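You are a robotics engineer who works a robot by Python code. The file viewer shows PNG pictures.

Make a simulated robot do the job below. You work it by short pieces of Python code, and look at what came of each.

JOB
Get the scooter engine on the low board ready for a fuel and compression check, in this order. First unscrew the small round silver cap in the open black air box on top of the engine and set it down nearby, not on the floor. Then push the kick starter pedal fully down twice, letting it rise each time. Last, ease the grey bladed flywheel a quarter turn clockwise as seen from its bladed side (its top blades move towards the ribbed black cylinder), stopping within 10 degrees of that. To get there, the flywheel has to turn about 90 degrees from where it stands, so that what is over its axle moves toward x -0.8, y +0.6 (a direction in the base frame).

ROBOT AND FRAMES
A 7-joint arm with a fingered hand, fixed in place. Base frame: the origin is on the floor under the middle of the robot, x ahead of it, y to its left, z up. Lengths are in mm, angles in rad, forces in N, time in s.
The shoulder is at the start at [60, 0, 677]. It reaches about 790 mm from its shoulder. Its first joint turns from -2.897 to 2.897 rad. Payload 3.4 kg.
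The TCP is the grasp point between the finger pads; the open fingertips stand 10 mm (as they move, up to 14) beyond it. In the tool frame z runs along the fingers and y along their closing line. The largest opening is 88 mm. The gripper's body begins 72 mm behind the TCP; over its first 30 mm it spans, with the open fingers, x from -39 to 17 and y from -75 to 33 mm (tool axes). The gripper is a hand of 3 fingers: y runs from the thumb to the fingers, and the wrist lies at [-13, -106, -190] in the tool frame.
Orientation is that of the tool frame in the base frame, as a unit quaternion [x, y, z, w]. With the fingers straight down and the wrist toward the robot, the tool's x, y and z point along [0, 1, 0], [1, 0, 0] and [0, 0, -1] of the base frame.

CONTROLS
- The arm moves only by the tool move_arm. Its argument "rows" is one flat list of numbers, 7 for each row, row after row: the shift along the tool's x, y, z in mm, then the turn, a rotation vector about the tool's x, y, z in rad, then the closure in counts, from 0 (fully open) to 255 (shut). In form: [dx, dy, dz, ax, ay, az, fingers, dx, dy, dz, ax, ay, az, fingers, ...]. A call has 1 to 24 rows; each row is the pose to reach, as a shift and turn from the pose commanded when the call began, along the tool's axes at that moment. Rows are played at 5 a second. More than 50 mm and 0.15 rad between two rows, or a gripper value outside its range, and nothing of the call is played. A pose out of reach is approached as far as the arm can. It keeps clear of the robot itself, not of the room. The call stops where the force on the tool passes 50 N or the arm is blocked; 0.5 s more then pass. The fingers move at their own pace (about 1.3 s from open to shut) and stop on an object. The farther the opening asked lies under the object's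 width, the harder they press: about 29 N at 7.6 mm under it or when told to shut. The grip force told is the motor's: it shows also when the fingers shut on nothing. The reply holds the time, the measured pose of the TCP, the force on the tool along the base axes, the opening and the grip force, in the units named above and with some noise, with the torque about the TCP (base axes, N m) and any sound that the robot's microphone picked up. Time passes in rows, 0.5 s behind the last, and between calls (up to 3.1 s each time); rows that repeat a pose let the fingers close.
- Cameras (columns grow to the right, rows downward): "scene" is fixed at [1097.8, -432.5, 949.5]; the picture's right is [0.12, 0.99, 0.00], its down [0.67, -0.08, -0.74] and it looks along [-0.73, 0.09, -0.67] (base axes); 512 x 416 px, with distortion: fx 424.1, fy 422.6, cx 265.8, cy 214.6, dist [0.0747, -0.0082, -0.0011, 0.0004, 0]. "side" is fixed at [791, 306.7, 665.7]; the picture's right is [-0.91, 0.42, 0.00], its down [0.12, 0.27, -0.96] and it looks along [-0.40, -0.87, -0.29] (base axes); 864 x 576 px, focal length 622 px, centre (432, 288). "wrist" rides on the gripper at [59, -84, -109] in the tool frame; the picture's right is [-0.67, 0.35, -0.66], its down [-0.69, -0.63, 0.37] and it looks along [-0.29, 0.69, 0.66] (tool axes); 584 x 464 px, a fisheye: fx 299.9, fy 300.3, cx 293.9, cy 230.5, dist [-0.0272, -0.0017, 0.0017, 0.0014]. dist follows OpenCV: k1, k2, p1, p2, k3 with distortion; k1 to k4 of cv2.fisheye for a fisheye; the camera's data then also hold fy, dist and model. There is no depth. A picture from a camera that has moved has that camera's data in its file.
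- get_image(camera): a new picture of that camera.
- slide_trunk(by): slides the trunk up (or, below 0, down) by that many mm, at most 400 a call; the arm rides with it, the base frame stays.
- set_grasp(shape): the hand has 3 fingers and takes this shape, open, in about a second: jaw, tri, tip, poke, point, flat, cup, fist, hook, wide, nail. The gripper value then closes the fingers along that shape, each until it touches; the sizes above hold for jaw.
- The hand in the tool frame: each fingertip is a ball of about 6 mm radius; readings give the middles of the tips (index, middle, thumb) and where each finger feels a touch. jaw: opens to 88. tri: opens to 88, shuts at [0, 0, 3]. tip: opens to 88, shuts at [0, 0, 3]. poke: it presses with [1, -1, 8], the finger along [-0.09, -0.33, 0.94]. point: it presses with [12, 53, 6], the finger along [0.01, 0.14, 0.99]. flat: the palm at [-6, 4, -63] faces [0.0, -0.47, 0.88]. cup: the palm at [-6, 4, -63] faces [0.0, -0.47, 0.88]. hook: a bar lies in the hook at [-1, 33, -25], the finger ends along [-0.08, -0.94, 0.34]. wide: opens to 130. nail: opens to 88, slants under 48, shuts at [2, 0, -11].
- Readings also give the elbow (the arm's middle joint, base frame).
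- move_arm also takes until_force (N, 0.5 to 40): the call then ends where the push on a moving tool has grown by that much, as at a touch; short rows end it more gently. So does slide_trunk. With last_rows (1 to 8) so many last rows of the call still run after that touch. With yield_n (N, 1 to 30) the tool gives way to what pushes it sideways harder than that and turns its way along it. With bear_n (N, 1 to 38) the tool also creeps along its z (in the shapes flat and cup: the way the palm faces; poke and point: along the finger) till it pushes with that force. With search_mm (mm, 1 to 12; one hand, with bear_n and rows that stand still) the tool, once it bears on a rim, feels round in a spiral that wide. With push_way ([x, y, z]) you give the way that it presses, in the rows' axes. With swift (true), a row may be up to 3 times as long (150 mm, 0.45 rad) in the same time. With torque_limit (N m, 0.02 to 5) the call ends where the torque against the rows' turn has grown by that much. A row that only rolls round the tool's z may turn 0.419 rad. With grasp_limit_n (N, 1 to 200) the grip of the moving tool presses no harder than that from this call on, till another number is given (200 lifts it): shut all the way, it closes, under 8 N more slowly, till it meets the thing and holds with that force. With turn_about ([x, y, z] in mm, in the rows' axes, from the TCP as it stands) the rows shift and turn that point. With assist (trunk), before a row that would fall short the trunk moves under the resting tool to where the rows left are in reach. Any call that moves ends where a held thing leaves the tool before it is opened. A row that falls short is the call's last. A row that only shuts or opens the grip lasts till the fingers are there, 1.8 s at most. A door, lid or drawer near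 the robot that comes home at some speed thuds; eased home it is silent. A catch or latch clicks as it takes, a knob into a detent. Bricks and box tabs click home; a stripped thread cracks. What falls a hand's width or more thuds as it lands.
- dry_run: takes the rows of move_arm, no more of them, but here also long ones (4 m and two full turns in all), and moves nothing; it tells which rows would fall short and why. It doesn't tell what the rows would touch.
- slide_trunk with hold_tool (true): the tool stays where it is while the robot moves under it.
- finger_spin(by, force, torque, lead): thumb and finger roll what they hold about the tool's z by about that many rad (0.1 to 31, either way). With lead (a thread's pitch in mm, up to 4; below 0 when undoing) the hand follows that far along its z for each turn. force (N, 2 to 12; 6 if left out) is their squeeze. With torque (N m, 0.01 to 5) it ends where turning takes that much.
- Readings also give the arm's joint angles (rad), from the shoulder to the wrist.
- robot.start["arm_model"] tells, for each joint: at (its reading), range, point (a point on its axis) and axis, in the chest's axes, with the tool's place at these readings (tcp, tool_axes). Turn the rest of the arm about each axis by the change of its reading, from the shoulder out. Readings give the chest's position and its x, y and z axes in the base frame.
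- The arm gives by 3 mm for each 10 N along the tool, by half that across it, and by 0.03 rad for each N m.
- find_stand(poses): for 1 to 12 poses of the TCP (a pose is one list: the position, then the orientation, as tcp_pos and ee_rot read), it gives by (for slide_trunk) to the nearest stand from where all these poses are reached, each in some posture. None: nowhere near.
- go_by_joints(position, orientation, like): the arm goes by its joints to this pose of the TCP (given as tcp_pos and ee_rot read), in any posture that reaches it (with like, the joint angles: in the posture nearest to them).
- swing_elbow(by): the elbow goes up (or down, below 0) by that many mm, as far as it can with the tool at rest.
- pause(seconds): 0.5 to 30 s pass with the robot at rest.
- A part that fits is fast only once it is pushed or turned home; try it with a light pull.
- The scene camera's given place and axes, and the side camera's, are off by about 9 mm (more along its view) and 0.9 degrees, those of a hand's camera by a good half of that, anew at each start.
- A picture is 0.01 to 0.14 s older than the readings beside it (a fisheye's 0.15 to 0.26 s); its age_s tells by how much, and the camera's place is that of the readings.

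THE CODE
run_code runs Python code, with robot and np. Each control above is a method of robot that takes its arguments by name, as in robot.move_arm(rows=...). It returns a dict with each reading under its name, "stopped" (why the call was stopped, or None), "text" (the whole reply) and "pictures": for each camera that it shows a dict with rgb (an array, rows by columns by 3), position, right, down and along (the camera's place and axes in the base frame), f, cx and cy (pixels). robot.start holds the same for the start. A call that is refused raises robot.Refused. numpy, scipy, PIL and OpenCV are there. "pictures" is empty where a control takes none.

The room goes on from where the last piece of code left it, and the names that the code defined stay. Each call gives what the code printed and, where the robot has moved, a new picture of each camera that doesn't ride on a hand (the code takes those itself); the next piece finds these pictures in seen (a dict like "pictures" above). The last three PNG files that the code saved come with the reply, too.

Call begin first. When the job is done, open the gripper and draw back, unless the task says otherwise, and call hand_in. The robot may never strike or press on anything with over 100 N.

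Request:
begin()

```text
The code runs in /workdir/runs/start0.
time_s: 0.0
tcp_pos: [207.7, -345.5, 662.3]
ee_rot: [0.707, 0.707, 0.001, 0.0]
contact_force: [0.3, -0.3, -0.4]
torque: [0.01, 0.02, 0.0]
finger_gap: 87.5
finger_force: 0.0
shape: jaw
fingertips: [[5.4, 48.8, 2.6], [-9.5, 50.1, 3.4], [-0.3, -50.1, 0.8]]
joint angles: [1.354, 0.096, -0.106, 1.845, 0.703, 1.215, -1.717]
elbow: [70.5, -58.6, 934.9]
trunk travel left (down, up): [-150.0, 440.0]
chest position: [-1.4, 0.0, 676.5]
chest axes: [[1.0, 0.0, 0.0008], [0.0, 1.0, 0.0], [-0.0008, 0.0, 1.0]]
at 0 s; pictures: scene, side
```

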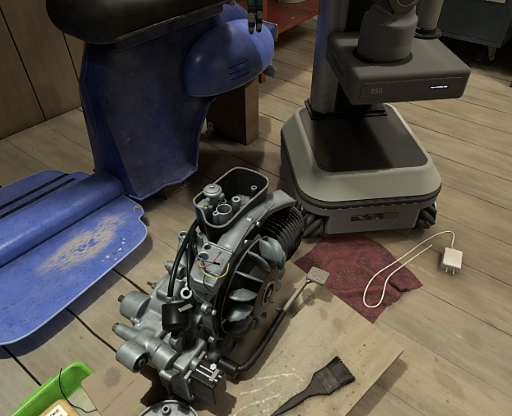

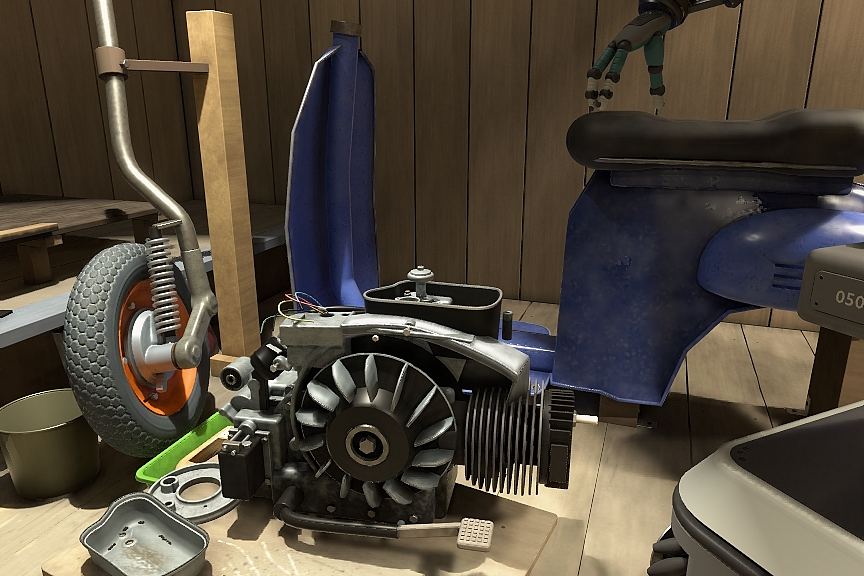

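```python
import json, cv2
from PIL import Image
s=robot.start
for k,v in s.items():
    if k not in('pictures','text'): print(k,v)
for c,p in s['pictures'].items():
    print(c,{k:v for k,v in p.items() if k!='rgb'})
def crop(p,box,sc,name):
    rgb=p['rgb'] if isinstance(p,dict) else p
    im=Image.fromarray(np.asarray(rgb).astype(np.uint8)).crop(box)
    im=im.resize((int(im.width*sc),int(im.height*sc)),Image.BICUBIC); im.save(name)
crop(s['pictures']['scene'],(100,150,400,416),3.5,'a.png')
crop(s['pictures']['side'],(200,240,620,576),2.7,'b.png')
r=robot.get_image(camera='wrist')
print(r['text'])
p=r['pictures']['wrist']; print({k:v for k,v in p.items() if k!='rgb'})
crop(p,(0,0,584,464),1.7,'c.png')
```

```text
stopped None
time_s 0.0
tcp_pos [207.7, -345.5, 662.3]
ee_rot [0.707, 0.707, 0.001, 0.0]
contact_force [0.3, -0.3, -0.4]
torque [0.01, 0.02, 0.0]
finger_gap 87.5
finger_force 0.0
shape jaw
fingertips [[5.4, 48.8, 2.6], [-9.5, 50.1, 3.4], [-0.3, -50.1, 0.8]]
joint angles [1.354, 0.096, -0.106, 1.845, 0.703, 1.215, -1.717]
elbow [70.5, -58.6, 934.9]
trunk travel left (down, up) [-150.0, 440.0]
chest position [-1.4, 0.0, 676.5]
chest axes [[1.0, 0.0, 0.0008], [0.0, 1.0, 0.0], [-0.0008, 0.0, 1.0]]
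arm_model {'at': [1.3535, 0.09617, -0.10629, 1.84446, 0.70319, 1.21475, -1.71775], 'range': [[-2.86234, 2.86234], [-1.46608, 2.05949], [-2.56563, 2.56563], [0.03491, 2.56563], [-2.86234, 2.86234], [-2.00713, 2.00713], [-3.00197, 3.00197]], 'point': [[60.4, 0.0, -153.2], [60.6, 0.0, 0.3], [62.2, -7.3, 78.1], [69.9, -58.3, 256.2], [81.6, -162.7, 252.2], [102.6, -358.6, 176.0], [144.7, -358.6, 120.0]], 'axis': [[-0.0008, 0.0, -1.0], [0.9765, 0.2156, -0.0008], [0.0215, -0.0938, 0.9954], [0.9937, 0.1112, -0.011], [0.0998, -0.9272, -0.3611], [0.7905, -0.1465, 0.5946], [0.6011, 0.0001, -0.7992]], 'slides': [False, False, False, False, False, False, False], 'tcp': [208.4, -345.9, -13.9], 'tool_axes': [[0.0, 1.0, 0.0001], [1.0, 0.0, -0.0009], [-0.0009, 0.0001, -1.0]]}
scene {'position': array([1097.8, -432.5,  949.5]), 'right': array([0.1209, 0.9927, 0.    ]), 'down': array([ 0.6684, -0.0814, -0.7393]), 'along': array([-0.7339,  0.0894, -0.6734]), 'f': 424.1, 'cx': 265.8, 'cy': 214.6, 'fy': 422.6, 'dist': array([ 0.0747, -0.0082, -0.0011,  0.0004,  0.    ]), 'model': 'radial', 'age_s': 0.07}
wrist {'position': array([ 123.9, -288.4,  773.5]), 'right': array([ 0.3476, -0.6702,  0.6557]), 'down': array([-0.6294, -0.6851, -0.3665]), 'along': array([ 0.6949, -0.2854, -0.66  ]), 'f': 299.9, 'cx': 293.9, 'cy': 230.5, 'fy': 300.3, 'dist': array([-0.0272, -0.0017,  0.0017,  0.0014]), 'model': 'fisheye', 'age_s': 0.185}
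side {'position': array([791. , 306.7, 665.7]), 'right': array([-0.9088,  0.4172,  0.    ]), 'down': array([ 0.1223,  0.2664, -0.9561]), 'along': array([-0.3989, -0.8689, -0.2932]), 'f': 621.7, 'cx': 432.0, 'cy': 288.0, 'age_s': 0.117}
taken
{'position': array([ 123.9, -288.4,  773.5]), 'right': array([ 0.3476, -0.6702,  0.6557]), 'down': array([-0.6294, -0.6851, -0.3665]), 'along': array([ 0.6949, -0.2854, -0.66  ]), 'f': 299.9, 'cx': 293.9, 'cy': 230.5, 'fy': 300.3, 'dist': array([-0.0272, -0.0017,  0.0017,  0.0014]), 'model': 'fisheye', 'age_s': 0.185}
at 0 s; pictures: a.png, b.png, c.png
```

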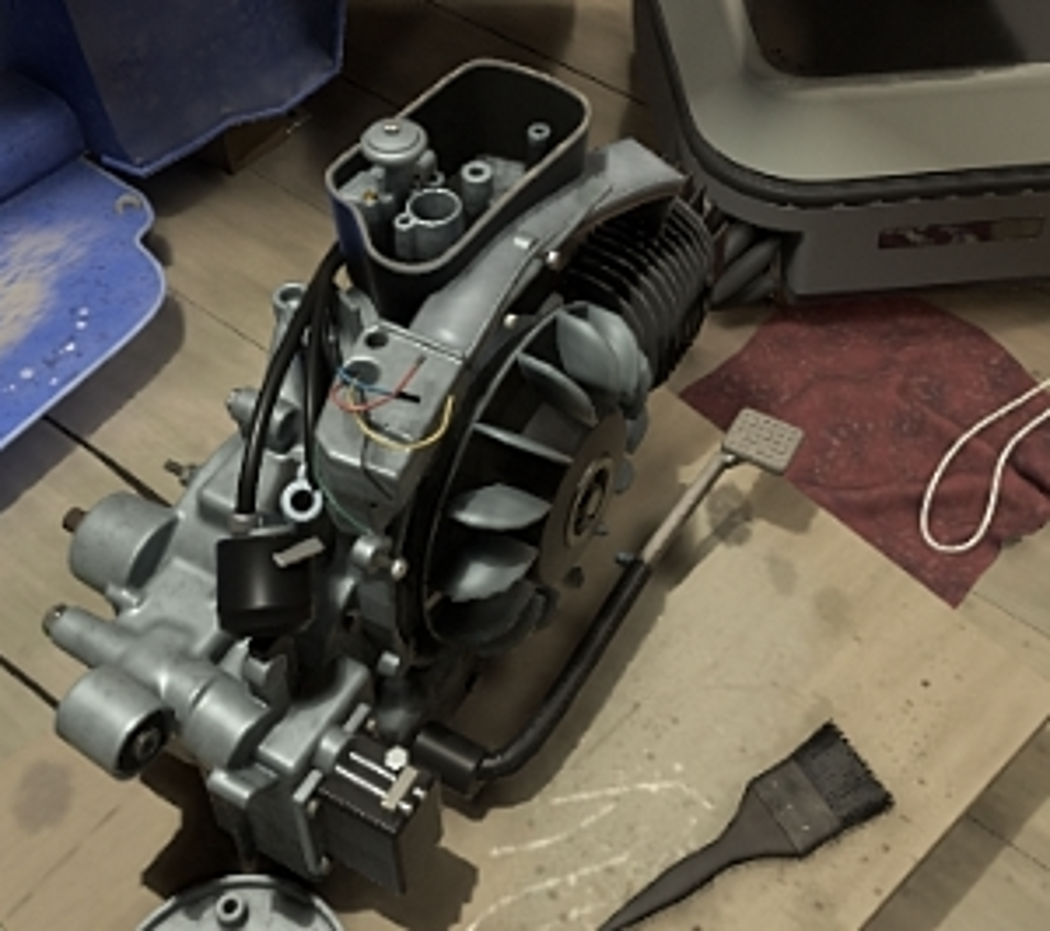

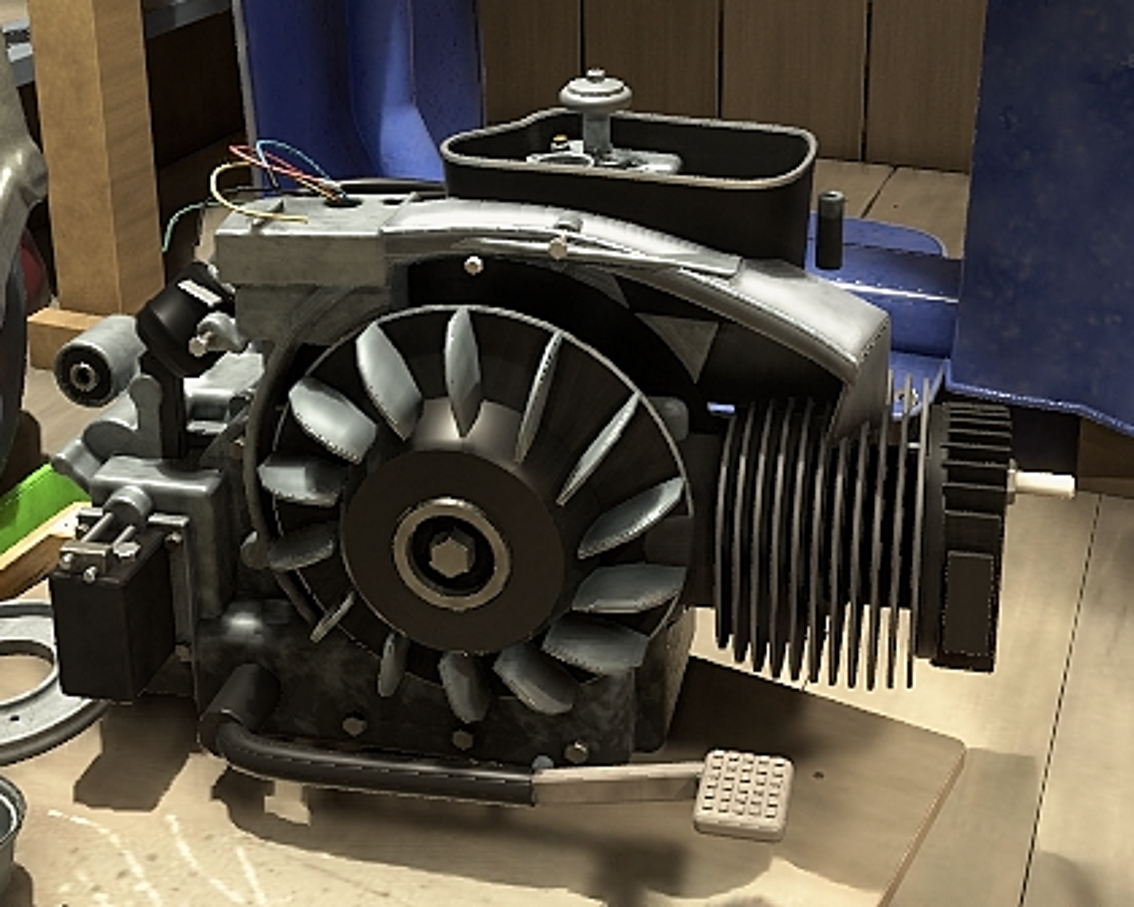

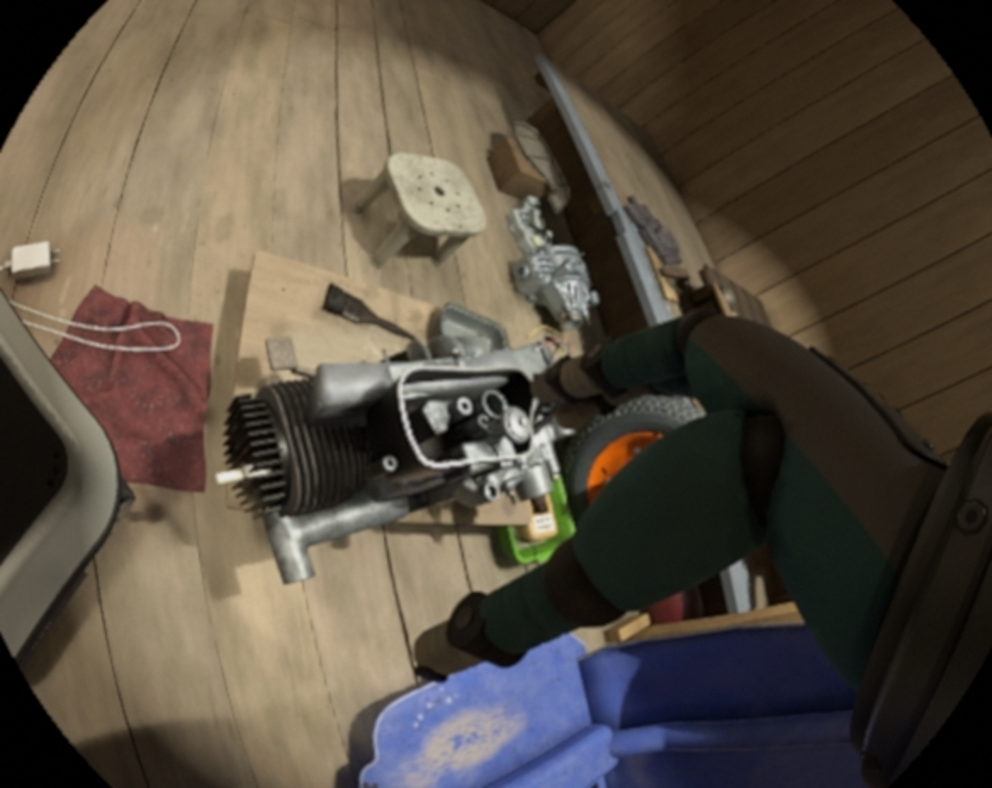

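```python
from scipy.spatial.transform import Rotation as Rot
np.set_printoptions(precision=2,suppress=True,linewidth=150)
def Kof(p): return np.array([[p['f'],0,p['cx']],[0,p.get('fy',p['f']),p['cy']],[0,0,1.]])
def Rof(p): return np.array([p['right'],p['down'],p['along']],float)
def ray(p,uv):
    uv=np.array(uv,float).reshape(1,1,2); m=p.get('model')
    if m=='fisheye': n=cv2.fisheye.undistortPoints(uv,Kof(p),np.array(p['dist'],float))[0,0]
    elif m=='radial': n=cv2.undistortPoints(uv,Kof(p),np.array(p['dist'],float))[0,0]
    else: n=(uv[0,0]-[p['cx'],p['cy']])/p['f']
    d=Rof(p).T@np.array([n[0],n[1],1.]); return np.array(p['position'],float),d/np.linalg.norm(d)
def proj(p,X):
    X=np.atleast_2d(np.array(X,float)); c=(X-p['position'])@Rof(p).T; m=p.get('model')
    if m=='fisheye':
        r=np.hypot(c[:,0],c[:,1]); th=np.arctan2(r,c[:,2]); k=p['dist']
        td=th*(1+k[0]*th**2+k[1]*th**4+k[2]*th**6+k[3]*th**8)
        o=np.c_[p['f']*td*c[:,0]/r+p['cx'],p['fy']*td*c[:,1]/r+p['cy']]
    elif m=='radial': o=cv2.projectPoints(c,np.zeros(3),np.zeros(3),Kof(p),np.array(p['dist'],float))[0][:,0]
    else: o=c[:,:2]/c[:,2:]*p['f']+[p['cx'],p['cy']]
    return o if len(o)>1 else o[0]
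def tri(obs):
    A=np.zeros((3,3));b=np.zeros(3);rs=[ray(p,uv) for p,uv in obs]
    for o,d in rs:
        M=np.eye(3)-np.outer(d,d);A+=M;b+=M@o
    X=np.linalg.solve(A,b)
    return X,np.array([np.linalg.norm(np.cross(X-o,d)) for o,d in rs])
def onz(p,uv,z):
    o,d=ray(p,uv); return o+d*(z-o[2])/d[2]
def onplane(p,uv,P,n):
    o,d=ray(p,uv); return o+d*(np.dot(np.array(P)-o,n))/np.dot(d,n)
S0=s['pictures']['scene'];D0=s['pictures']['side'];W0=p
a=lambda u,v:(100+(u+.5)/3.5-.5,150+(v+.5)/3.5-.5)
b=lambda u,v:(200+(u+.5)/2.7-.5,240+(v+.5)/2.7-.5)
c=lambda u,v:((u+.5)/1.7-.5,(v+.5)/1.7-.5)
print('cap top',tri([(S0,a(392,128)),(D0,b(596,72))]),tri([(S0,a(392,128)),(D0,b(596,72)),(W0,c(519,421))]))
print('pedal',tri([(S0,a(763,438)),(D0,b(745,788))]),tri([(S0,a(763,438)),(D0,b(745,788)),(W0,c(282,353))]))
print('hub',tri([(S0,a(592,500)),(D0,b(450,555))]))
print('pivot',tri([(S0,a(475,775)),(D0,b(222,730))]))
print('lever joint',tri([(S0,a(640,565)),(D0,b(535,787))]))
print('bolt',tri([(S0,a(553,258)),(D0,b(558,246))]),tri([(S0,a(511,321)),(D0,b(474,265))]))
print(Rof(W0)@Rof(W0).T)
```

```text
cap top (array([ 456.2 , -458.26,  442.87]), array([2.05, 2.05])) (array([ 457.44, -459.6 ,  444.64]), array([2.06, 3.6 , 3.59]))
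pedal (array([ 482.62, -235.15,  176.27]), array([3.76, 3.76])) (array([ 489.38, -235.33,  183.56]), array([4.95, 7.57, 6.45]))
hub (array([ 572.77, -361.5 ,  245.78]), array([4.32, 4.32]))
pivot (array([ 670.38, -441.1 ,  126.17]), array([5.36, 5.36]))
lever joint (array([ 545.04, -325.65,  133.75]), array([5.48, 5.48]))
bolt (array([ 510.88, -376.48,  385.43]), array([3.25, 3.25])) (array([ 543.34, -402.75,  371.9 ]), array([3.45, 3.45]))
[[1. 0. 0.]
 [0. 1. 0.]
 [0. 0. 1.]]
at 0 s; pictures: none, as the robot has not moved
```

```python
st={'r':robot.start,'g':0}
LOG=[]
def upd(r):
    if 'tcp_pos' in r: st['r']=r
    return r
def pose():
    r=st['r']; return np.array(r['tcp_pos'],float),Rot.from_quat(r['ee_rot']).as_matrix()
st['cp'],st['cR']=pose()   # commanded pose estimate
def brief(r):
    print({k:r.get(k) for k in ['stopped','time_s','tcp_pos','ee_rot','contact_force','torque','finger_gap','finger_force','joint angles','elbow']})
def rows_for(poses,g=None,base=None):
    p0,R0=base if base else (st['cp'],st['cR']); rows=[]
    for i,(P,R) in enumerate(poses):
        gg=st['g'] if g is None else (g[i] if hasattr(g,'__len__') else g)
        rows+=list(R0.T@(np.array(P)-p0))+list(Rot.from_matrix(R0.T@R).as_rotvec())+[gg]
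    return [float(x) for x in rows]
def interp(p0,R0,P,R,step=35,astep=0.11):
    rv=Rot.from_matrix(R0.T@R).as_rotvec()
    n=int(max(1,np.ceil(np.linalg.norm(P-p0)/step),np.ceil(np.linalg.norm(rv)/astep)))
    return [(p0+(P-p0)*i/n,R0@Rot.from_rotvec(rv*i/n).as_matrix()) for i in range(1,n+1)]
def play(poses,g=None,verbose=True,**kw):
    r=None
    for i in range(0,len(poses),24):
        ch=poses[i:i+24]
        gg=g[i:i+24] if hasattr(g,'__len__') else g
        r=upd(robot.move_arm(rows=rows_for(ch,gg),**kw))
        if gg is not None: st['g']=gg[-1] if hasattr(gg,'__len__') else gg
        pm,Rm=pose()
        if r['stopped'] or np.linalg.norm(pm-ch[-1][0])>6 or 'yield_n' in kw or 'bear_n' in kw:
            st['cp'],st['cR']=pm,Rm
            if r['stopped'] or not('yield_n' in kw or 'bear_n' in kw):
                print('!!',r['text']); return r
        else: st['cp'],st['cR']=np.array(ch[-1][0],float),ch[-1][1]
    if verbose: brief(r)
    return r
def sync(): st['cp'],st['cR']=pose()
def goto(P,R=None,g=None,step=35,astep=0.11,hold=0,**kw):
    R=st['cR'] if R is None else R; P=np.array(P,float)
    ps=interp(st['cp'],st['cR'],P,R,step,astep); ps+=[ps[-1]]*hold
    return play(ps,g,**kw)
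def dry(P,R):
    ps=interp(st['cp'],st['cR'],np.array(P,float),R,150,0.45)
    r=robot.dry_run(rows=rows_for(ps)); print(r['text']); return r
RD=np.array([[0,1,0],[1,0,0],[0,0,-1.]]).T
def Rz(a): return Rot.from_euler('z',a,degrees=True).as_matrix()
def Rax(ax,a): ax=np.array(ax,float); return Rot.from_rotvec(ax/np.linalg.norm(ax)*np.radians(a)).as_matrix()
PIC={}
def shot(name,cam='wrist',box=None,sc=1.8,save=True):
    r=robot.get_image(camera=cam); p=r['pictures'][cam]; p['tcp']=pose(); PIC[name]=p
    if save: crop(p,box or (0,0,p['rgb'].shape[1],p['rgb'].shape[0]),sc,name+'.png')
    return p
st['cR']=RD.copy()
dry([456,-459,540],RD)
r=goto([390,-430,560],RD,hold=1); print(r['text'])
shot('w1')
r=goto([456,-459,520],RD,hold=1)
shot('w2')
```

```text
every row is in reach
fingertips at the last pose, as now bent (base frame): [[505.0, -454.0, 539.0], [506.0, -468.0, 538.0], [406.0, -459.0, 540.0]]
{'stopped': None, 'time_s': 2.1, 'tcp_pos': [389.8, -430.1, 560.1], 'ee_rot': [0.707, 0.707, 0.001, -0.001], 'contact_force': [0.6, -0.1, 0.1], 'torque': [-0.02, 0.01, 0.0], 'finger_gap': 87.6, 'finger_force': 0.0, 'joint angles': [1.101, 0.731, -0.003, 1.269, 0.723, 0.956, -1.478], 'elbow': [148.9, -176.9, 850.4]}
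time_s: 2.1
tcp_pos: [389.8, -430.1, 560.1]
ee_rot: [0.707, 0.707, 0.001, -0.001]
contact_force: [0.6, -0.1, 0.1]
torque: [-0.02, 0.01, 0.0]
finger_gap: 87.6
finger_force: 0.0
shape: jaw
fingertips: [[5.4, 48.8, 2.6], [-9.5, 50.1, 3.4], [-0.3, -50.1, 0.8]]
joint angles: [1.101, 0.731, -0.003, 1.269, 0.723, 0.956, -1.478]
elbow: [148.9, -176.9, 850.4]
joints allow a turn about the tool's z of: [2.618, -0.698]
trunk travel left (down, up): [-150.0, 440.0]
chest position: [-1.1, -0.2, 676.5]
chest axes: [[1.0, 0.0, 0.0004], [0.0, 1.0, 0.0003], [-0.0004, -0.0003, 1.0]]
{'stopped': None, 'time_s': 3.4, 'tcp_pos': [456.2, -457.7, 519.3], 'ee_rot': [0.707, 0.707, 0.001, -0.001], 'contact_force': [0.5, 0.3, -1.1], 'torque': [-0.03, -0.01, 0.0], 'finger_gap': 87.6, 'finger_force': 0.0, 'joint angles': [1.009, 1.086, -0.024, 0.782, 0.675, 1.011, -1.309], 'elbow': [191.4, -208.0, 770.4]}
at 3 s; pictures: scene, side, w1.png, w2.png
```

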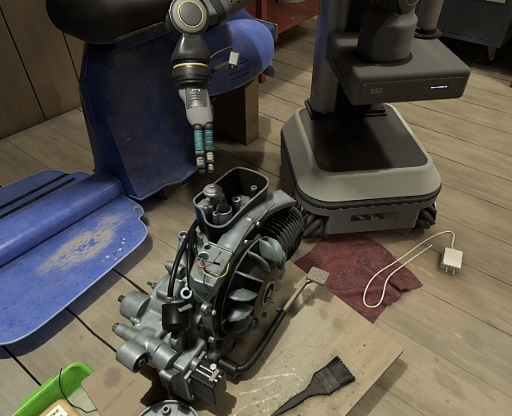

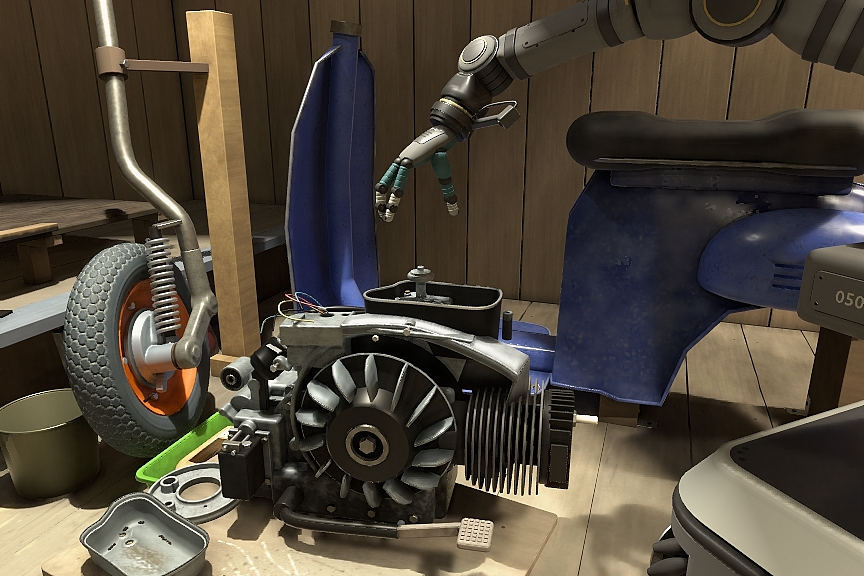

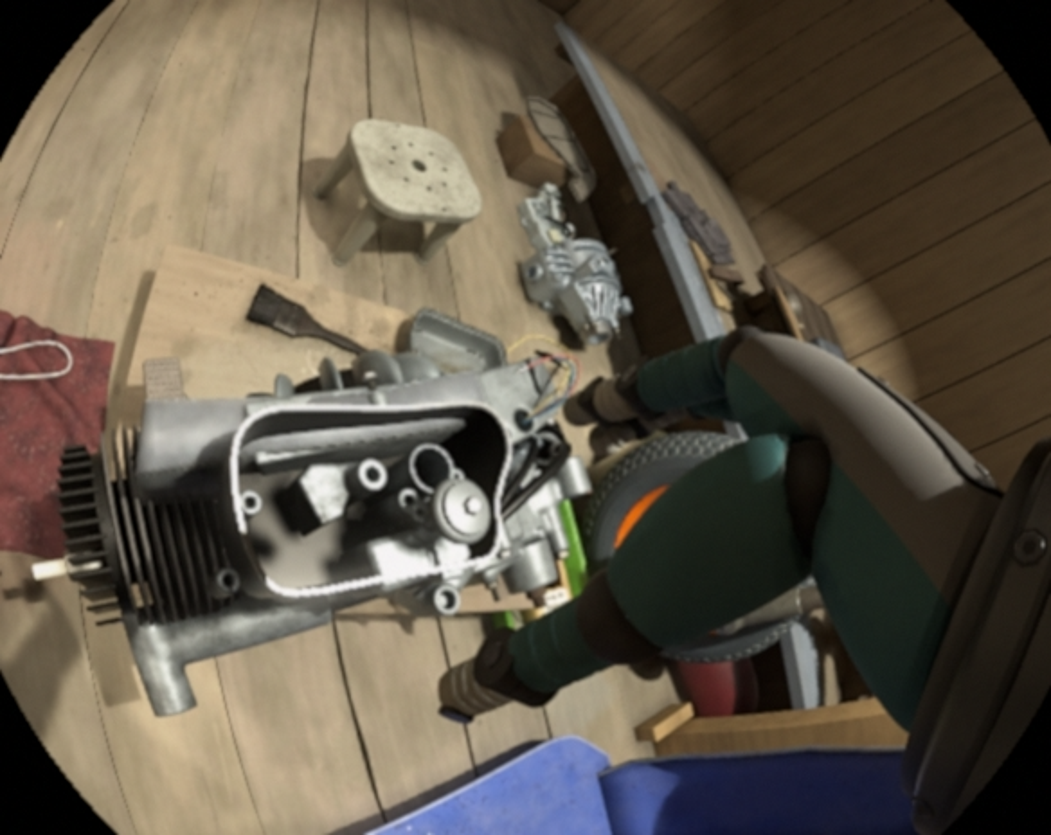

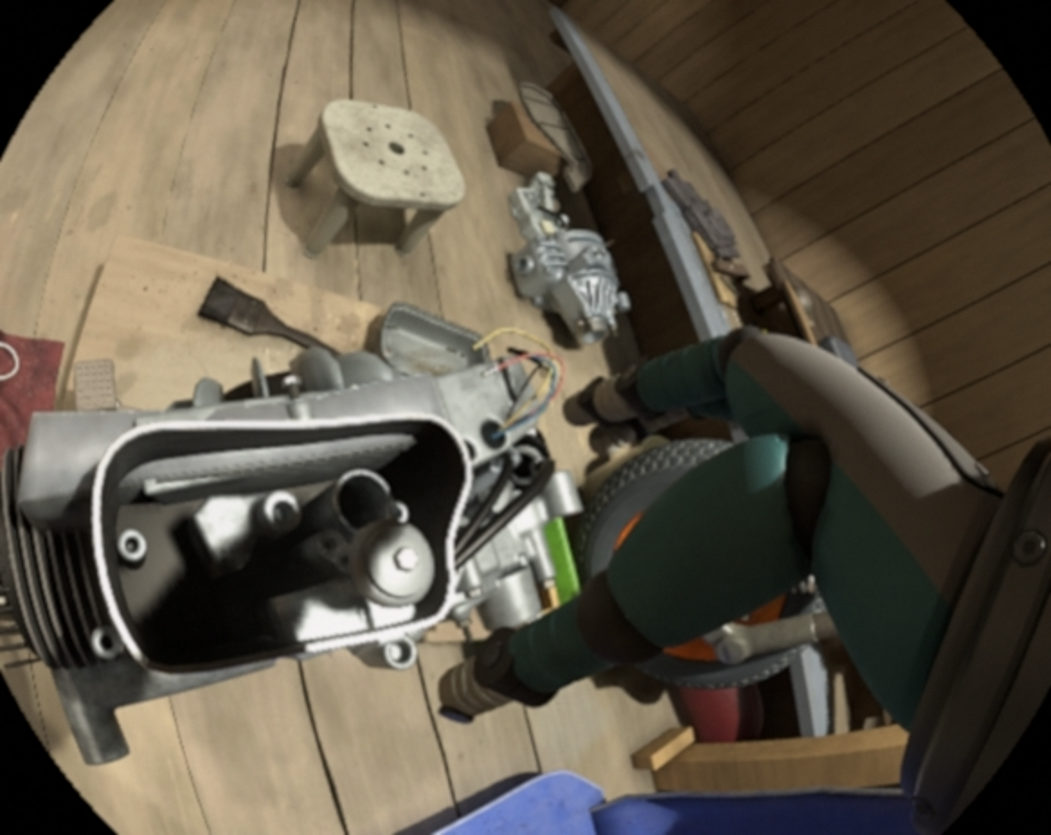

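```python
r=upd(robot.slide_trunk(by=-80,hold_tool=True)); brief(r); sync()
r=upd(robot.set_grasp(shape='tip')); print(r['text']); st['g']=0
views=[([456,-459,490],Rz(0)@RD),([456,-459,495],Rz(-40)@RD),([456,-459,500],Rz(-80)@RD),([440,-440,520],Rz(-80)@Rax([0,1,0],15)@RD),([480,-420,510],Rz(-40)@Rax([0,1,0],20)@RD),([450,-450,510],Rz(20)@Rax([1,0,0],-15)@RD)]
for P,R in views:
    dry(P,R)
```

```text
{'stopped': None, 'time_s': 5.2, 'tcp_pos': [456.2, -457.8, 519.6], 'ee_rot': [0.707, 0.707, 0.001, 0.001], 'contact_force': [-0.3, 0.3, -0.2], 'torque': [-0.02, 0.0, 0.0], 'finger_gap': 87.6, 'finger_force': 0.0, 'joint angles': [1.0, 1.03, -0.058, 0.63, 0.644, 1.183, -1.18], 'elbow': [188.9, -207.1, 705.2]}
time_s: 6.2
tcp_pos: [456.1, -457.9, 519.1]
ee_rot: [0.707, 0.707, 0.001, 0.001]
contact_force: [0.2, 0.4, 0.3]
torque: [0.0, 0.01, -0.02]
finger_gap: 86.3
finger_force: 0.1
shape: tip
fingertips: [[-0.4, 48.8, 2.8], [-7.7, -2.8, -37.2], [-0.3, -50.1, 0.8]]
joint angles: [1.0, 1.03, -0.058, 0.632, 0.644, 1.183, -1.18]
elbow: [188.5, -205.3, 701.7]
trunk travel left (down, up): [-70.0, 520.0]
chest position: [0.3, -1.4, 597.5]
chest axes: [[1.0, 0.0, 0.0003], [0.0, 1.0, 0.0004], [-0.0003, -0.0004, 1.0]]
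every row is in reach
fingertips at the last pose, as now bent (base frame): [[504.0, -460.0, 488.0], [453.0, -468.0, 527.0], [406.0, -460.0, 489.0]]
every row is in reach
fingertips at the last pose, as now bent (base frame): [[492.0, -490.0, 493.0], [448.0, -464.0, 532.0], [417.0, -427.0, 494.0]]
every row is in reach
fingertips at the last pose, as now bent (base frame): [[464.0, -507.0, 498.0], [447.0, -458.0, 537.0], [447.0, -410.0, 499.0]]
every row is in reach
fingertips at the last pose, as now bent (base frame): [[448.0, -486.0, 506.0], [433.0, -449.0, 557.0], [431.0, -393.0, 532.0]]
every row is in reach
fingertips at the last pose, as now bent (base frame): [[514.0, -449.0, 492.0], [482.0, -433.0, 546.0], [443.0, -390.0, 526.0]]
every row is in reach
fingertips at the last pose, as now bent (base frame): [[495.0, -435.0, 508.0], [446.0, -450.0, 548.0], [403.0, -468.0, 509.0]]
at 6 s; pictures: scene, side
```

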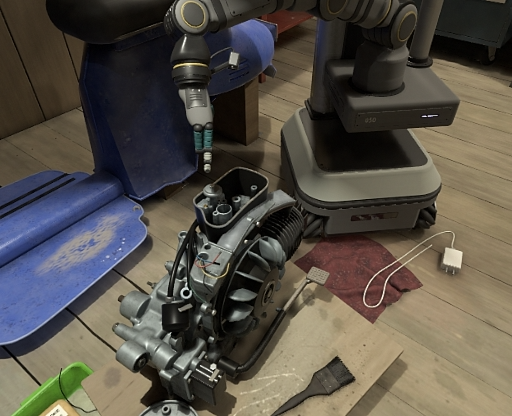

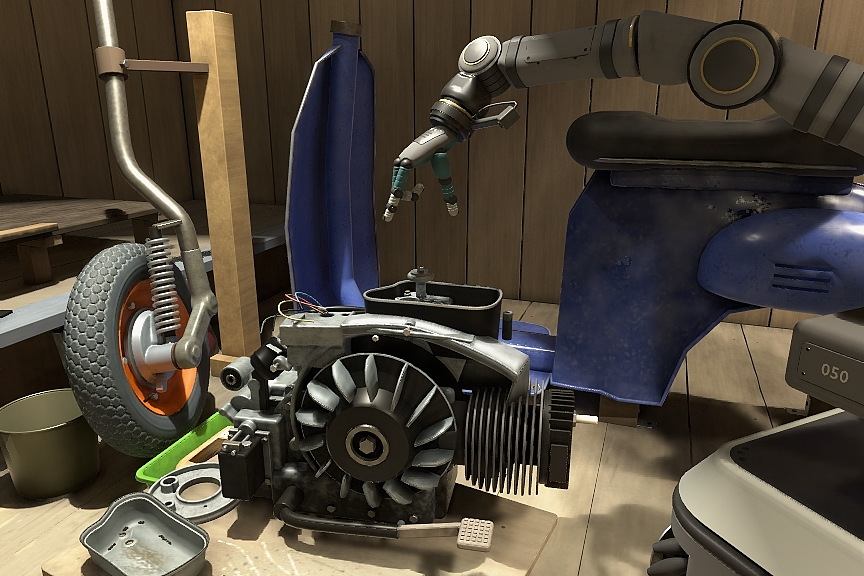

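```python
for i,(P,R) in enumerate(views):
    r=goto(P,R,hold=2)
    if r['stopped']: break
    shot('v%d'%i,save=False)
    shot('vs%d'%i,'side',save=False); shot('vc%d'%i,'scene',save=False)
def mosaic(ims,name,cols=3):
    ims=[np.asarray(i).astype(np.uint8) for i in ims]
    while len(ims)%cols: ims.append(np.zeros_like(ims[0]))
    Image.fromarray(np.vstack([np.hstack(ims[i:i+cols]) for i in range(0,len(ims),cols)])).save(name)
mosaic([PIC['v%d'%i]['rgb'] for i in range(6)],'m.png')
def patch(p,uv,h,sc):
    M=np.array([[sc,0,-(uv[0]-h)*sc],[0,sc,-(uv[1]-h)*sc]],float)
    return cv2.warpAffine(np.asarray(p['rgb']).astype(np.uint8),M,(int(2*h*sc),int(2*h*sc)),flags=cv2.INTER_CUBIC)
names=['w1','w2']+['v%d'%i for i in range(6)]
cen={n:np.round(proj(PIC[n],[456,-459,440])) for n in names}; print(cen)
mosaic([patch(PIC[n],cen[n],45,4) for n in names],'m2.png',4)
```

```text
{'stopped': None, 'time_s': 7.0, 'tcp_pos': [455.5, -460.0, 489.9], 'ee_rot': [0.707, 0.707, 0.002, 0.0], 'contact_force': [-0.3, 0.4, 0.5], 'torque': [-0.01, -0.02, 0.01], 'finger_gap': 86.3, 'finger_force': 0.1, 'joint angles': [1.004, 1.038, -0.044, 0.71, 0.654, 1.11, -1.234], 'elbow': [188.5, -204.2, 700.7]}
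{'stopped': None, 'time_s': 9.3, 'tcp_pos': [456.6, -459.3, 494.0], 'ee_rot': [0.906, 0.422, 0.001, 0.001], 'contact_force': [-0.7, -0.3, -1.1], 'torque': [-0.03, -0.04, 0.0], 'finger_gap': 86.3, 'finger_force': 0.1, 'joint angles': [0.73, 0.771, -0.312, 1.19, 0.583, 0.623, -0.564], 'elbow': [204.0, -144.4, 761.3]}
{'stopped': None, 'time_s': 11.3, 'tcp_pos': [455.8, -460.7, 499.3], 'ee_rot': [0.996, 0.086, 0.0, 0.0], 'contact_force': [0.8, 0.1, -0.1], 'torque': [-0.03, 0.01, -0.03], 'finger_gap': 86.3, 'finger_force': 0.0, 'joint angles': [0.318, 0.93, -0.845, 1.136, 0.389, 0.733, 0.457], 'elbow': [264.0, -91.9, 736.1]}
{'stopped': None, 'time_s': 12.6, 'tcp_pos': [439.0, -440.0, 518.3], 'ee_rot': [0.988, 0.084, -0.011, -0.13], 'contact_force': [0.2, 0.5, 0.2], 'torque': [0.0, 0.01, 0.01], 'finger_gap': 86.3, 'finger_force': 0.1, 'joint angles': [0.499, 0.944, -0.744, 0.887, 0.443, 1.121, 0.386], 'elbow': [248.1, -128.9, 729.2]}
{'stopped': None, 'time_s': 14.6, 'tcp_pos': [479.1, -420.9, 507.9], 'ee_rot': [0.892, 0.416, -0.075, -0.159], 'contact_force': [0.3, 0.2, 0.0], 'torque': [0.04, 0.0, -0.04], 'finger_gap': 86.3, 'finger_force': 0.1, 'joint angles': [0.719, 1.23, -0.649, 0.283, 0.665, 1.398, -0.194], 'elbow': [242.1, -182.8, 662.2]}
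{'stopped': None, 'time_s': 17.5, 'tcp_pos': [449.6, -452.2, 509.7], 'ee_rot': [0.57, 0.811, -0.074, 0.105], 'contact_force': [-0.8, 0.2, 0.3], 'torque': [-0.03, 0.02, 0.02], 'finger_gap': 86.3, 'finger_force': 0.0, 'joint angles': [0.911, 0.883, -0.222, 0.948, 0.874, 1.093, -1.787], 'elbow': [192.8, -178.4, 741.0]}
{'w1': array([251., 281.]), 'w2': array([215., 312.]), 'v0': array([236., 305.]), 'v1': array([232., 307.]), 'v2': array([227., 309.]), 'v3': array([235., 256.]), 'v4': array([288., 312.]), 'v5': array([216., 295.])}
at 17 s; pictures: scene, side, m.png, m2.png
```

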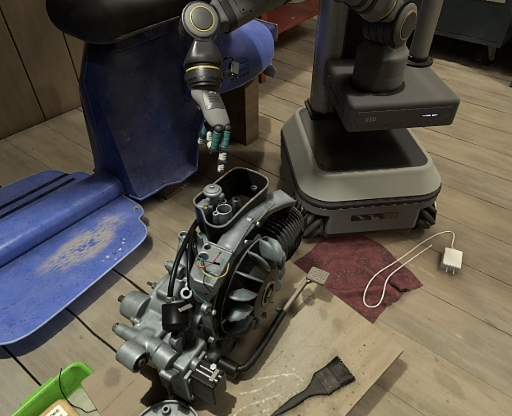

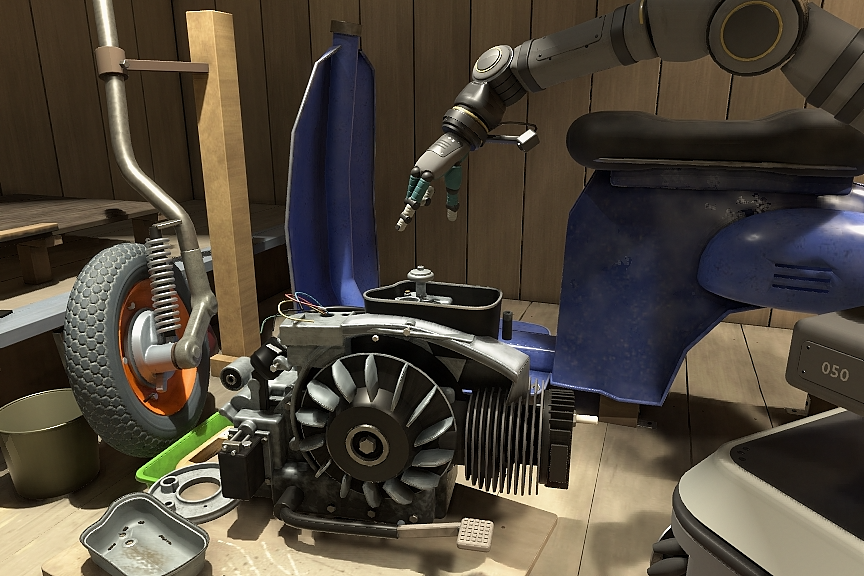

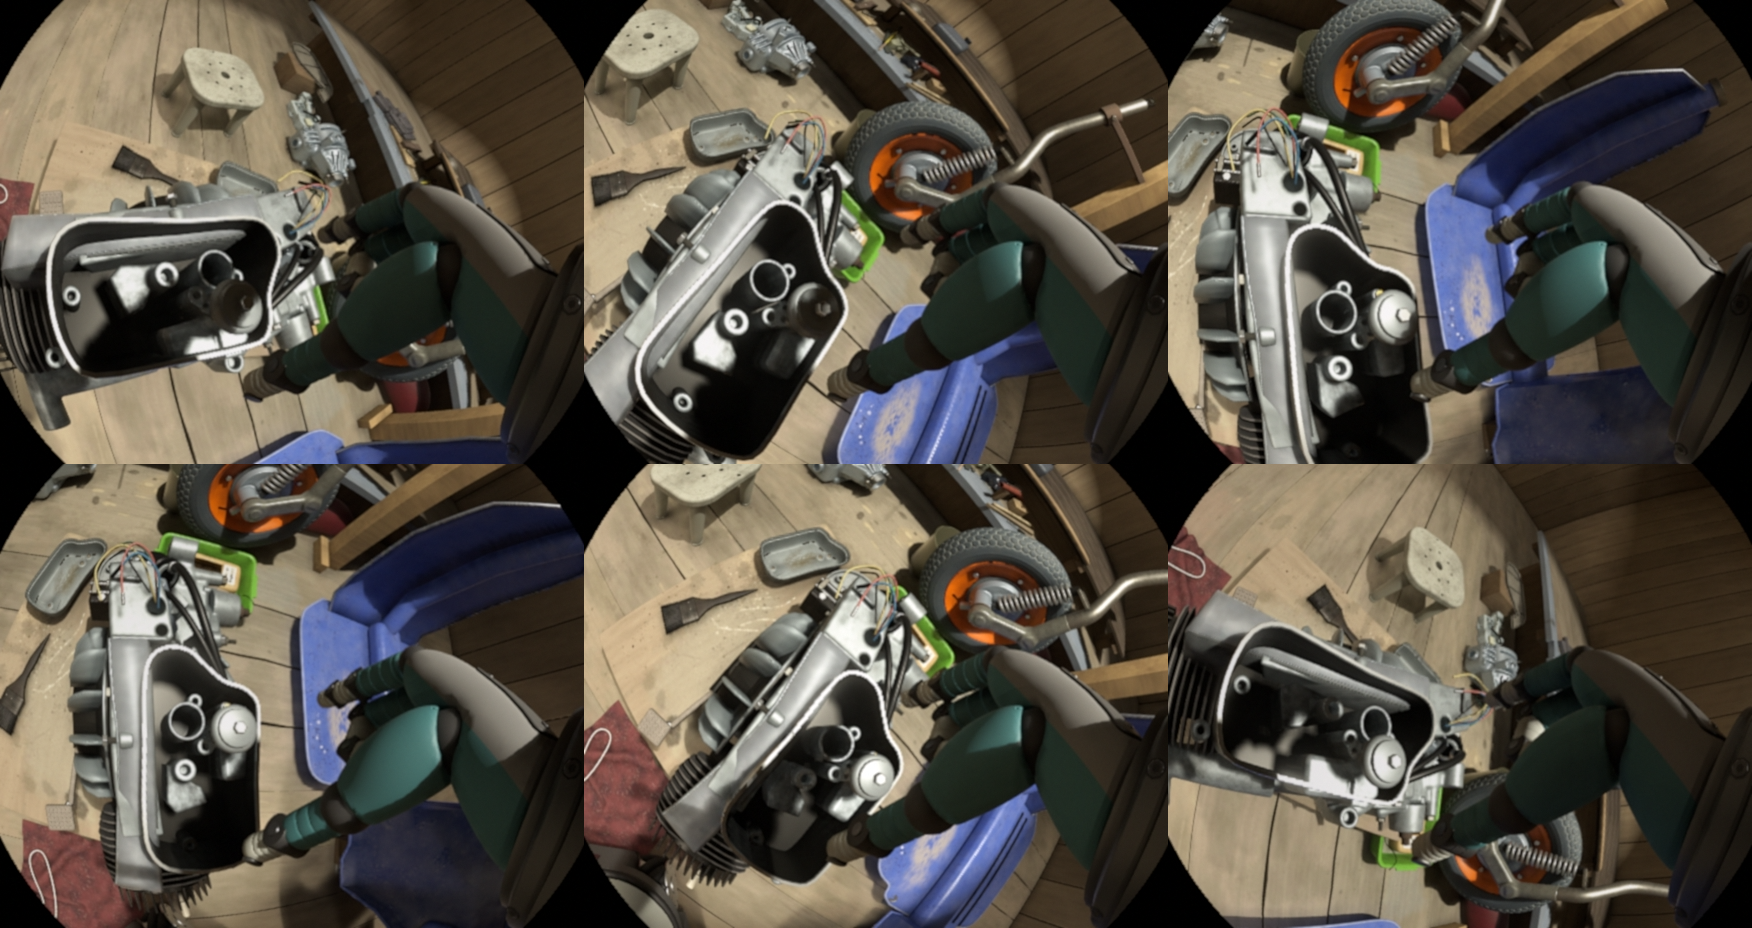

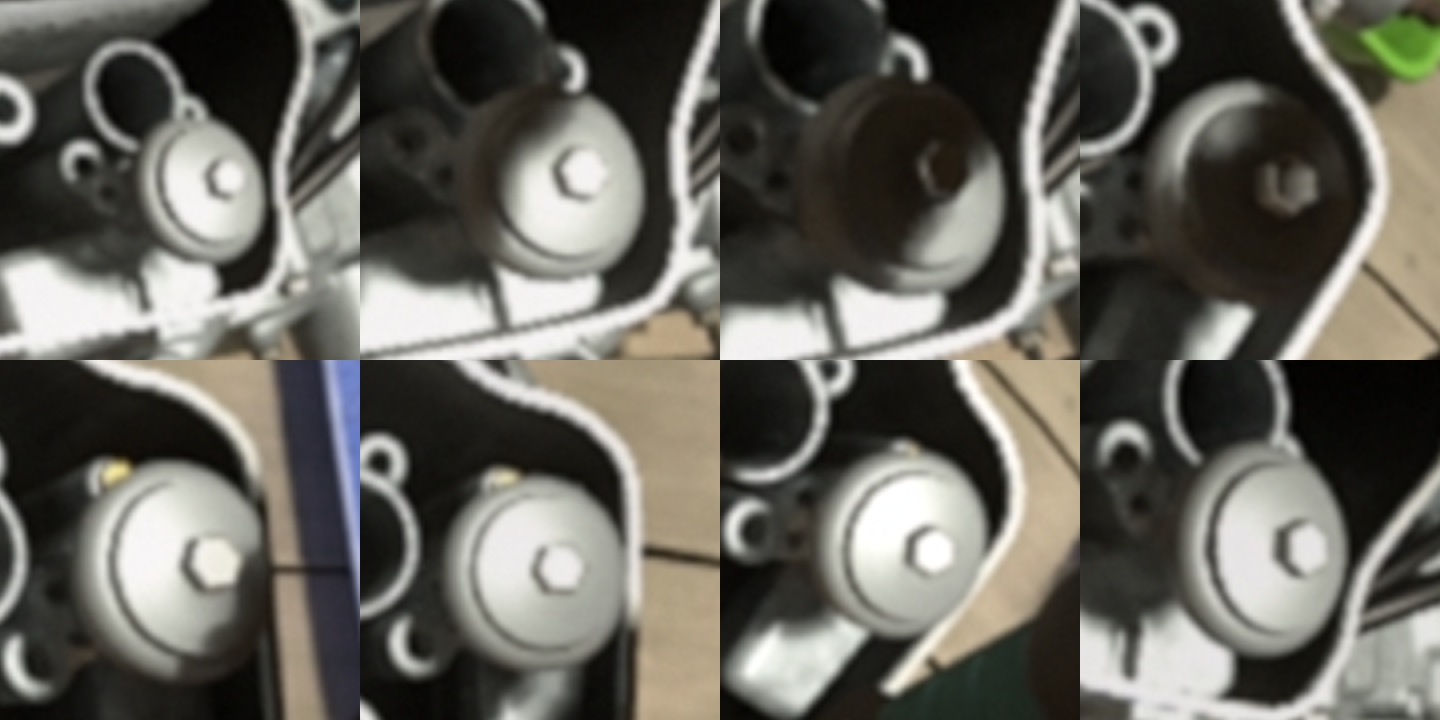

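```python
from scipy.optimize import least_squares
PIC['w0']=W0; W0['tcp']=(np.array(robot.start['tcp_pos']),Rot.from_quat(robot.start['ee_rot']).as_matrix())
hexpx={'w1':(226,178),'w2':(582-360,173),'v0':(946-720,168),'v1':(1291-1080,186),'v2':(214,562-360),'v3':(561-360,568-360),'v4':(932-720,551-360),'v5':(1305-1080,549-360)}
hexuv={n:cen[n]-45+np.array(v)/4 for n,v in hexpx.items()}
print(tri([(PIC[n],hexuv[n]) for n in hexuv]))
sift=cv2.SIFT_create(contrastThreshold=0.015)
FE={}
def feats(n):
    if n not in FE:
        g=cv2.cvtColor(np.asarray(PIC[n]['rgb']).astype(np.uint8),cv2.COLOR_RGB2GRAY)
        k,d=sift.detectAndCompute(g,None); FE[n]=(np.array([x.pt for x in k])-0.25,d)
    return FE[n]
def nrays(p,uv):
    n=cv2.fisheye.undistortPoints(np.array(uv,float).reshape(-1,1,2),Kof(p),np.array(p['dist'],float))[:,0]
    d=np.c_[n,np.ones(len(n))]; return d/np.linalg.norm(d,axis=1)[:,None]
def matches(names):
    M=[];bf=cv2.BFMatcher()
    for i in range(len(names)):
        for j in range(i+1,len(names)):
            (k1,d1),(k2,d2)=feats(names[i]),feats(names[j])
            mm=[m for m,n in bf.knnMatch(d1,d2,k=2) if m.distance<0.72*n.distance]
            if len(mm)<5: continue
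            u1=k1[[m.queryIdx for m in mm]];u2=k2[[m.trainIdx for m in mm]]
            ok=(np.linalg.norm(u1-u2,axis=1)>3)&(np.linalg.norm(u1-[294,230],axis=1)<290)&(np.linalg.norm(u2-[294,230],axis=1)<290)
            if ok.sum()>3: M.append((names[i],names[j],nrays(PIC[names[i]],u1[ok]),nrays(PIC[names[j]],u2[ok])))
    return M
def corr(p,x):
    q=dict(p); R=Rof(p); q['position']=np.array(p['position'])+R.T@x[:3]
    R2=Rot.from_rotvec(x[3:6]).as_matrix()@R; q['right'],q['down'],q['along']=R2; return q
def epi(M,cam):
    out=[]
    for n1,n2,r1,r2 in M:
        p1,p2=cam[n1],cam[n2]; a1=r1@Rof(p1);a2=r2@Rof(p2); t=p2['position']-p1['position']; t=t/np.linalg.norm(t)
        c1=np.cross(t,a1);c2=np.cross(t,a2)
        out.append(300*np.sum(c1*a2,1)/np.sqrt(np.sum(c1**2,1)+np.sum(c2**2,1)))
    return out
wn=['w0']+names
M=matches(wn)
e=epi(M,{n:PIC[n] for n in wn})
M=[(m[0],m[1],m[2][abs(x)<10],m[3][abs(x)<10]) for m,x in zip(M,e)]
print(sum(len(m[2]) for m in M))
def cams(x,wn): return {n:corr(corr(PIC[n],x[:6]),x[6+6*i:12+6*i]) for i,n in enumerate(wn)}
def res(x):
    cam=cams(x,wn); e=np.concatenate(epi(M,cam))/0.4
    e=np.sign(e)*np.sqrt(2*np.log1p(e**2/2))
    X,_=tri([(cam[n],hexuv[n]) for n in hexuv])
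    h=np.concatenate([proj(cam[n],X)-hexuv[n] for n in hexuv])/0.5
    return np.r_[e,h,x[:3]/4,x[3:6]/0.008,(x[6:].reshape(-1,6)/[.4,.4,.4,.0015,.0015,.0015]).ravel()]
sol=least_squares(res,np.zeros(6+6*len(wn)),x_scale=np.tile([1,1,1,.003,.003,.003],1+len(wn)),max_nfev=60)
XW=sol.x[:6]; print(XW[:3],np.degrees(XW[3:]),np.sqrt(np.diag(np.linalg.inv(sol.jac.T@sol.jac)))[:3])
cam=cams(sol.x,wn); print(np.median(abs(np.concatenate(epi(M,cam)))))
print(sol.x[6:].reshape(-1,6)*[1,1,1,57,57,57])
print(tri([(cam[n],hexuv[n]) for n in hexuv]))
print(tri([(corr(PIC[n],XW),hexuv[n]) for n in hexuv]))
```

```text
(array([ 453.79, -457.82,  454.21]), array([4.48, 2.66, 1.24, 1.84, 4.24, 4.32, 2.15, 1.78]))
4963
[-3.64 -4.97  0.83] [0.24 0.64 0.19] [0.74 0.42 0.96]
0.178448289855275
[[ 0.04  0.57 -0.04 -0.02 -0.01 -0.1 ]
 [-0.88 -0.67 -0.4   0.07  0.12 -0.13]
 [-0.19  0.47 -0.74  0.05 -0.1  -0.15]
 [ 0.71  0.67 -0.73  0.12 -0.08 -0.06]
 [ 0.02  0.17 -0.54 -0.09  0.08  0.35]
 [-0.45 -0.13 -0.17 -0.14  0.13  0.23]
 [ 0.13 -0.91  0.53 -0.1  -0.05  0.01]
 [-0.31  0.69  0.39 -0.05  0.   -0.1 ]
 [ 0.9  -0.91  1.7   0.16 -0.07 -0.03]]
(array([ 458.55, -456.27,  445.16]), array([0.24, 0.14, 0.64, 0.39, 0.04, 0.29, 0.21, 0.49]))
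(array([ 458.36, -455.96,  445.63]), array([1.97, 0.73, 1.45, 0.3 , 0.55, 1.41, 0.85, 2.22]))
at 17 s; pictures: none, as the robot has not moved
```

```python
CAP=np.array([458.5,-456.2,445.3])
def circ(C,r,n=(0,0,1),N=60):
    n=np.array(n,float);n/=np.linalg.norm(n);u=np.cross(n,[0.3,0.1,0.9] if abs(n[2])<.8 else [1,0,0]);u/=np.linalg.norm(u);v=np.cross(n,u)
    t=np.linspace(0,2*np.pi,N,endpoint=False);return np.array(C)+r*(np.outer(np.cos(t),u)+np.outer(np.sin(t),v))
def over(p,uv,h,sc,sets,rad=1,gamma=1):
    im=patch(p,uv,h,sc)
    if gamma!=1: im=(255*(im/255.)**gamma).astype(np.uint8)
    cols=[(255,0,0),(0,255,0),(0,160,255),(255,255,0),(255,0,255)]
    for k,X in enumerate(sets):
        for q in np.atleast_2d(proj(p,X)):
            q=(q-(np.array(uv)-h))*sc; cv2.circle(im,(int(round(q[0])),int(round(q[1]))),rad,cols[k%5],-1)
    return im
sets=[circ([*CAP[:2],433],18),circ([*CAP[:2],438],14.5),CAP]
ims=[over(cam[n],cen[n],36,6,sets) for n in ['w1','v2','v3','v4','v5']]
ims.append(patch(PIC['vs5'],(420,282),27,8))
mosaic(ims,'m.png',3)
print(np.linalg.norm(CAP-D0['position']), proj(D0,CAP), b(596,70))
```

```text
860.9000058078755 [420.36 264.02] (420.4259259259259, 265.6111111111111)
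at 17 s; pictures: m.png
```

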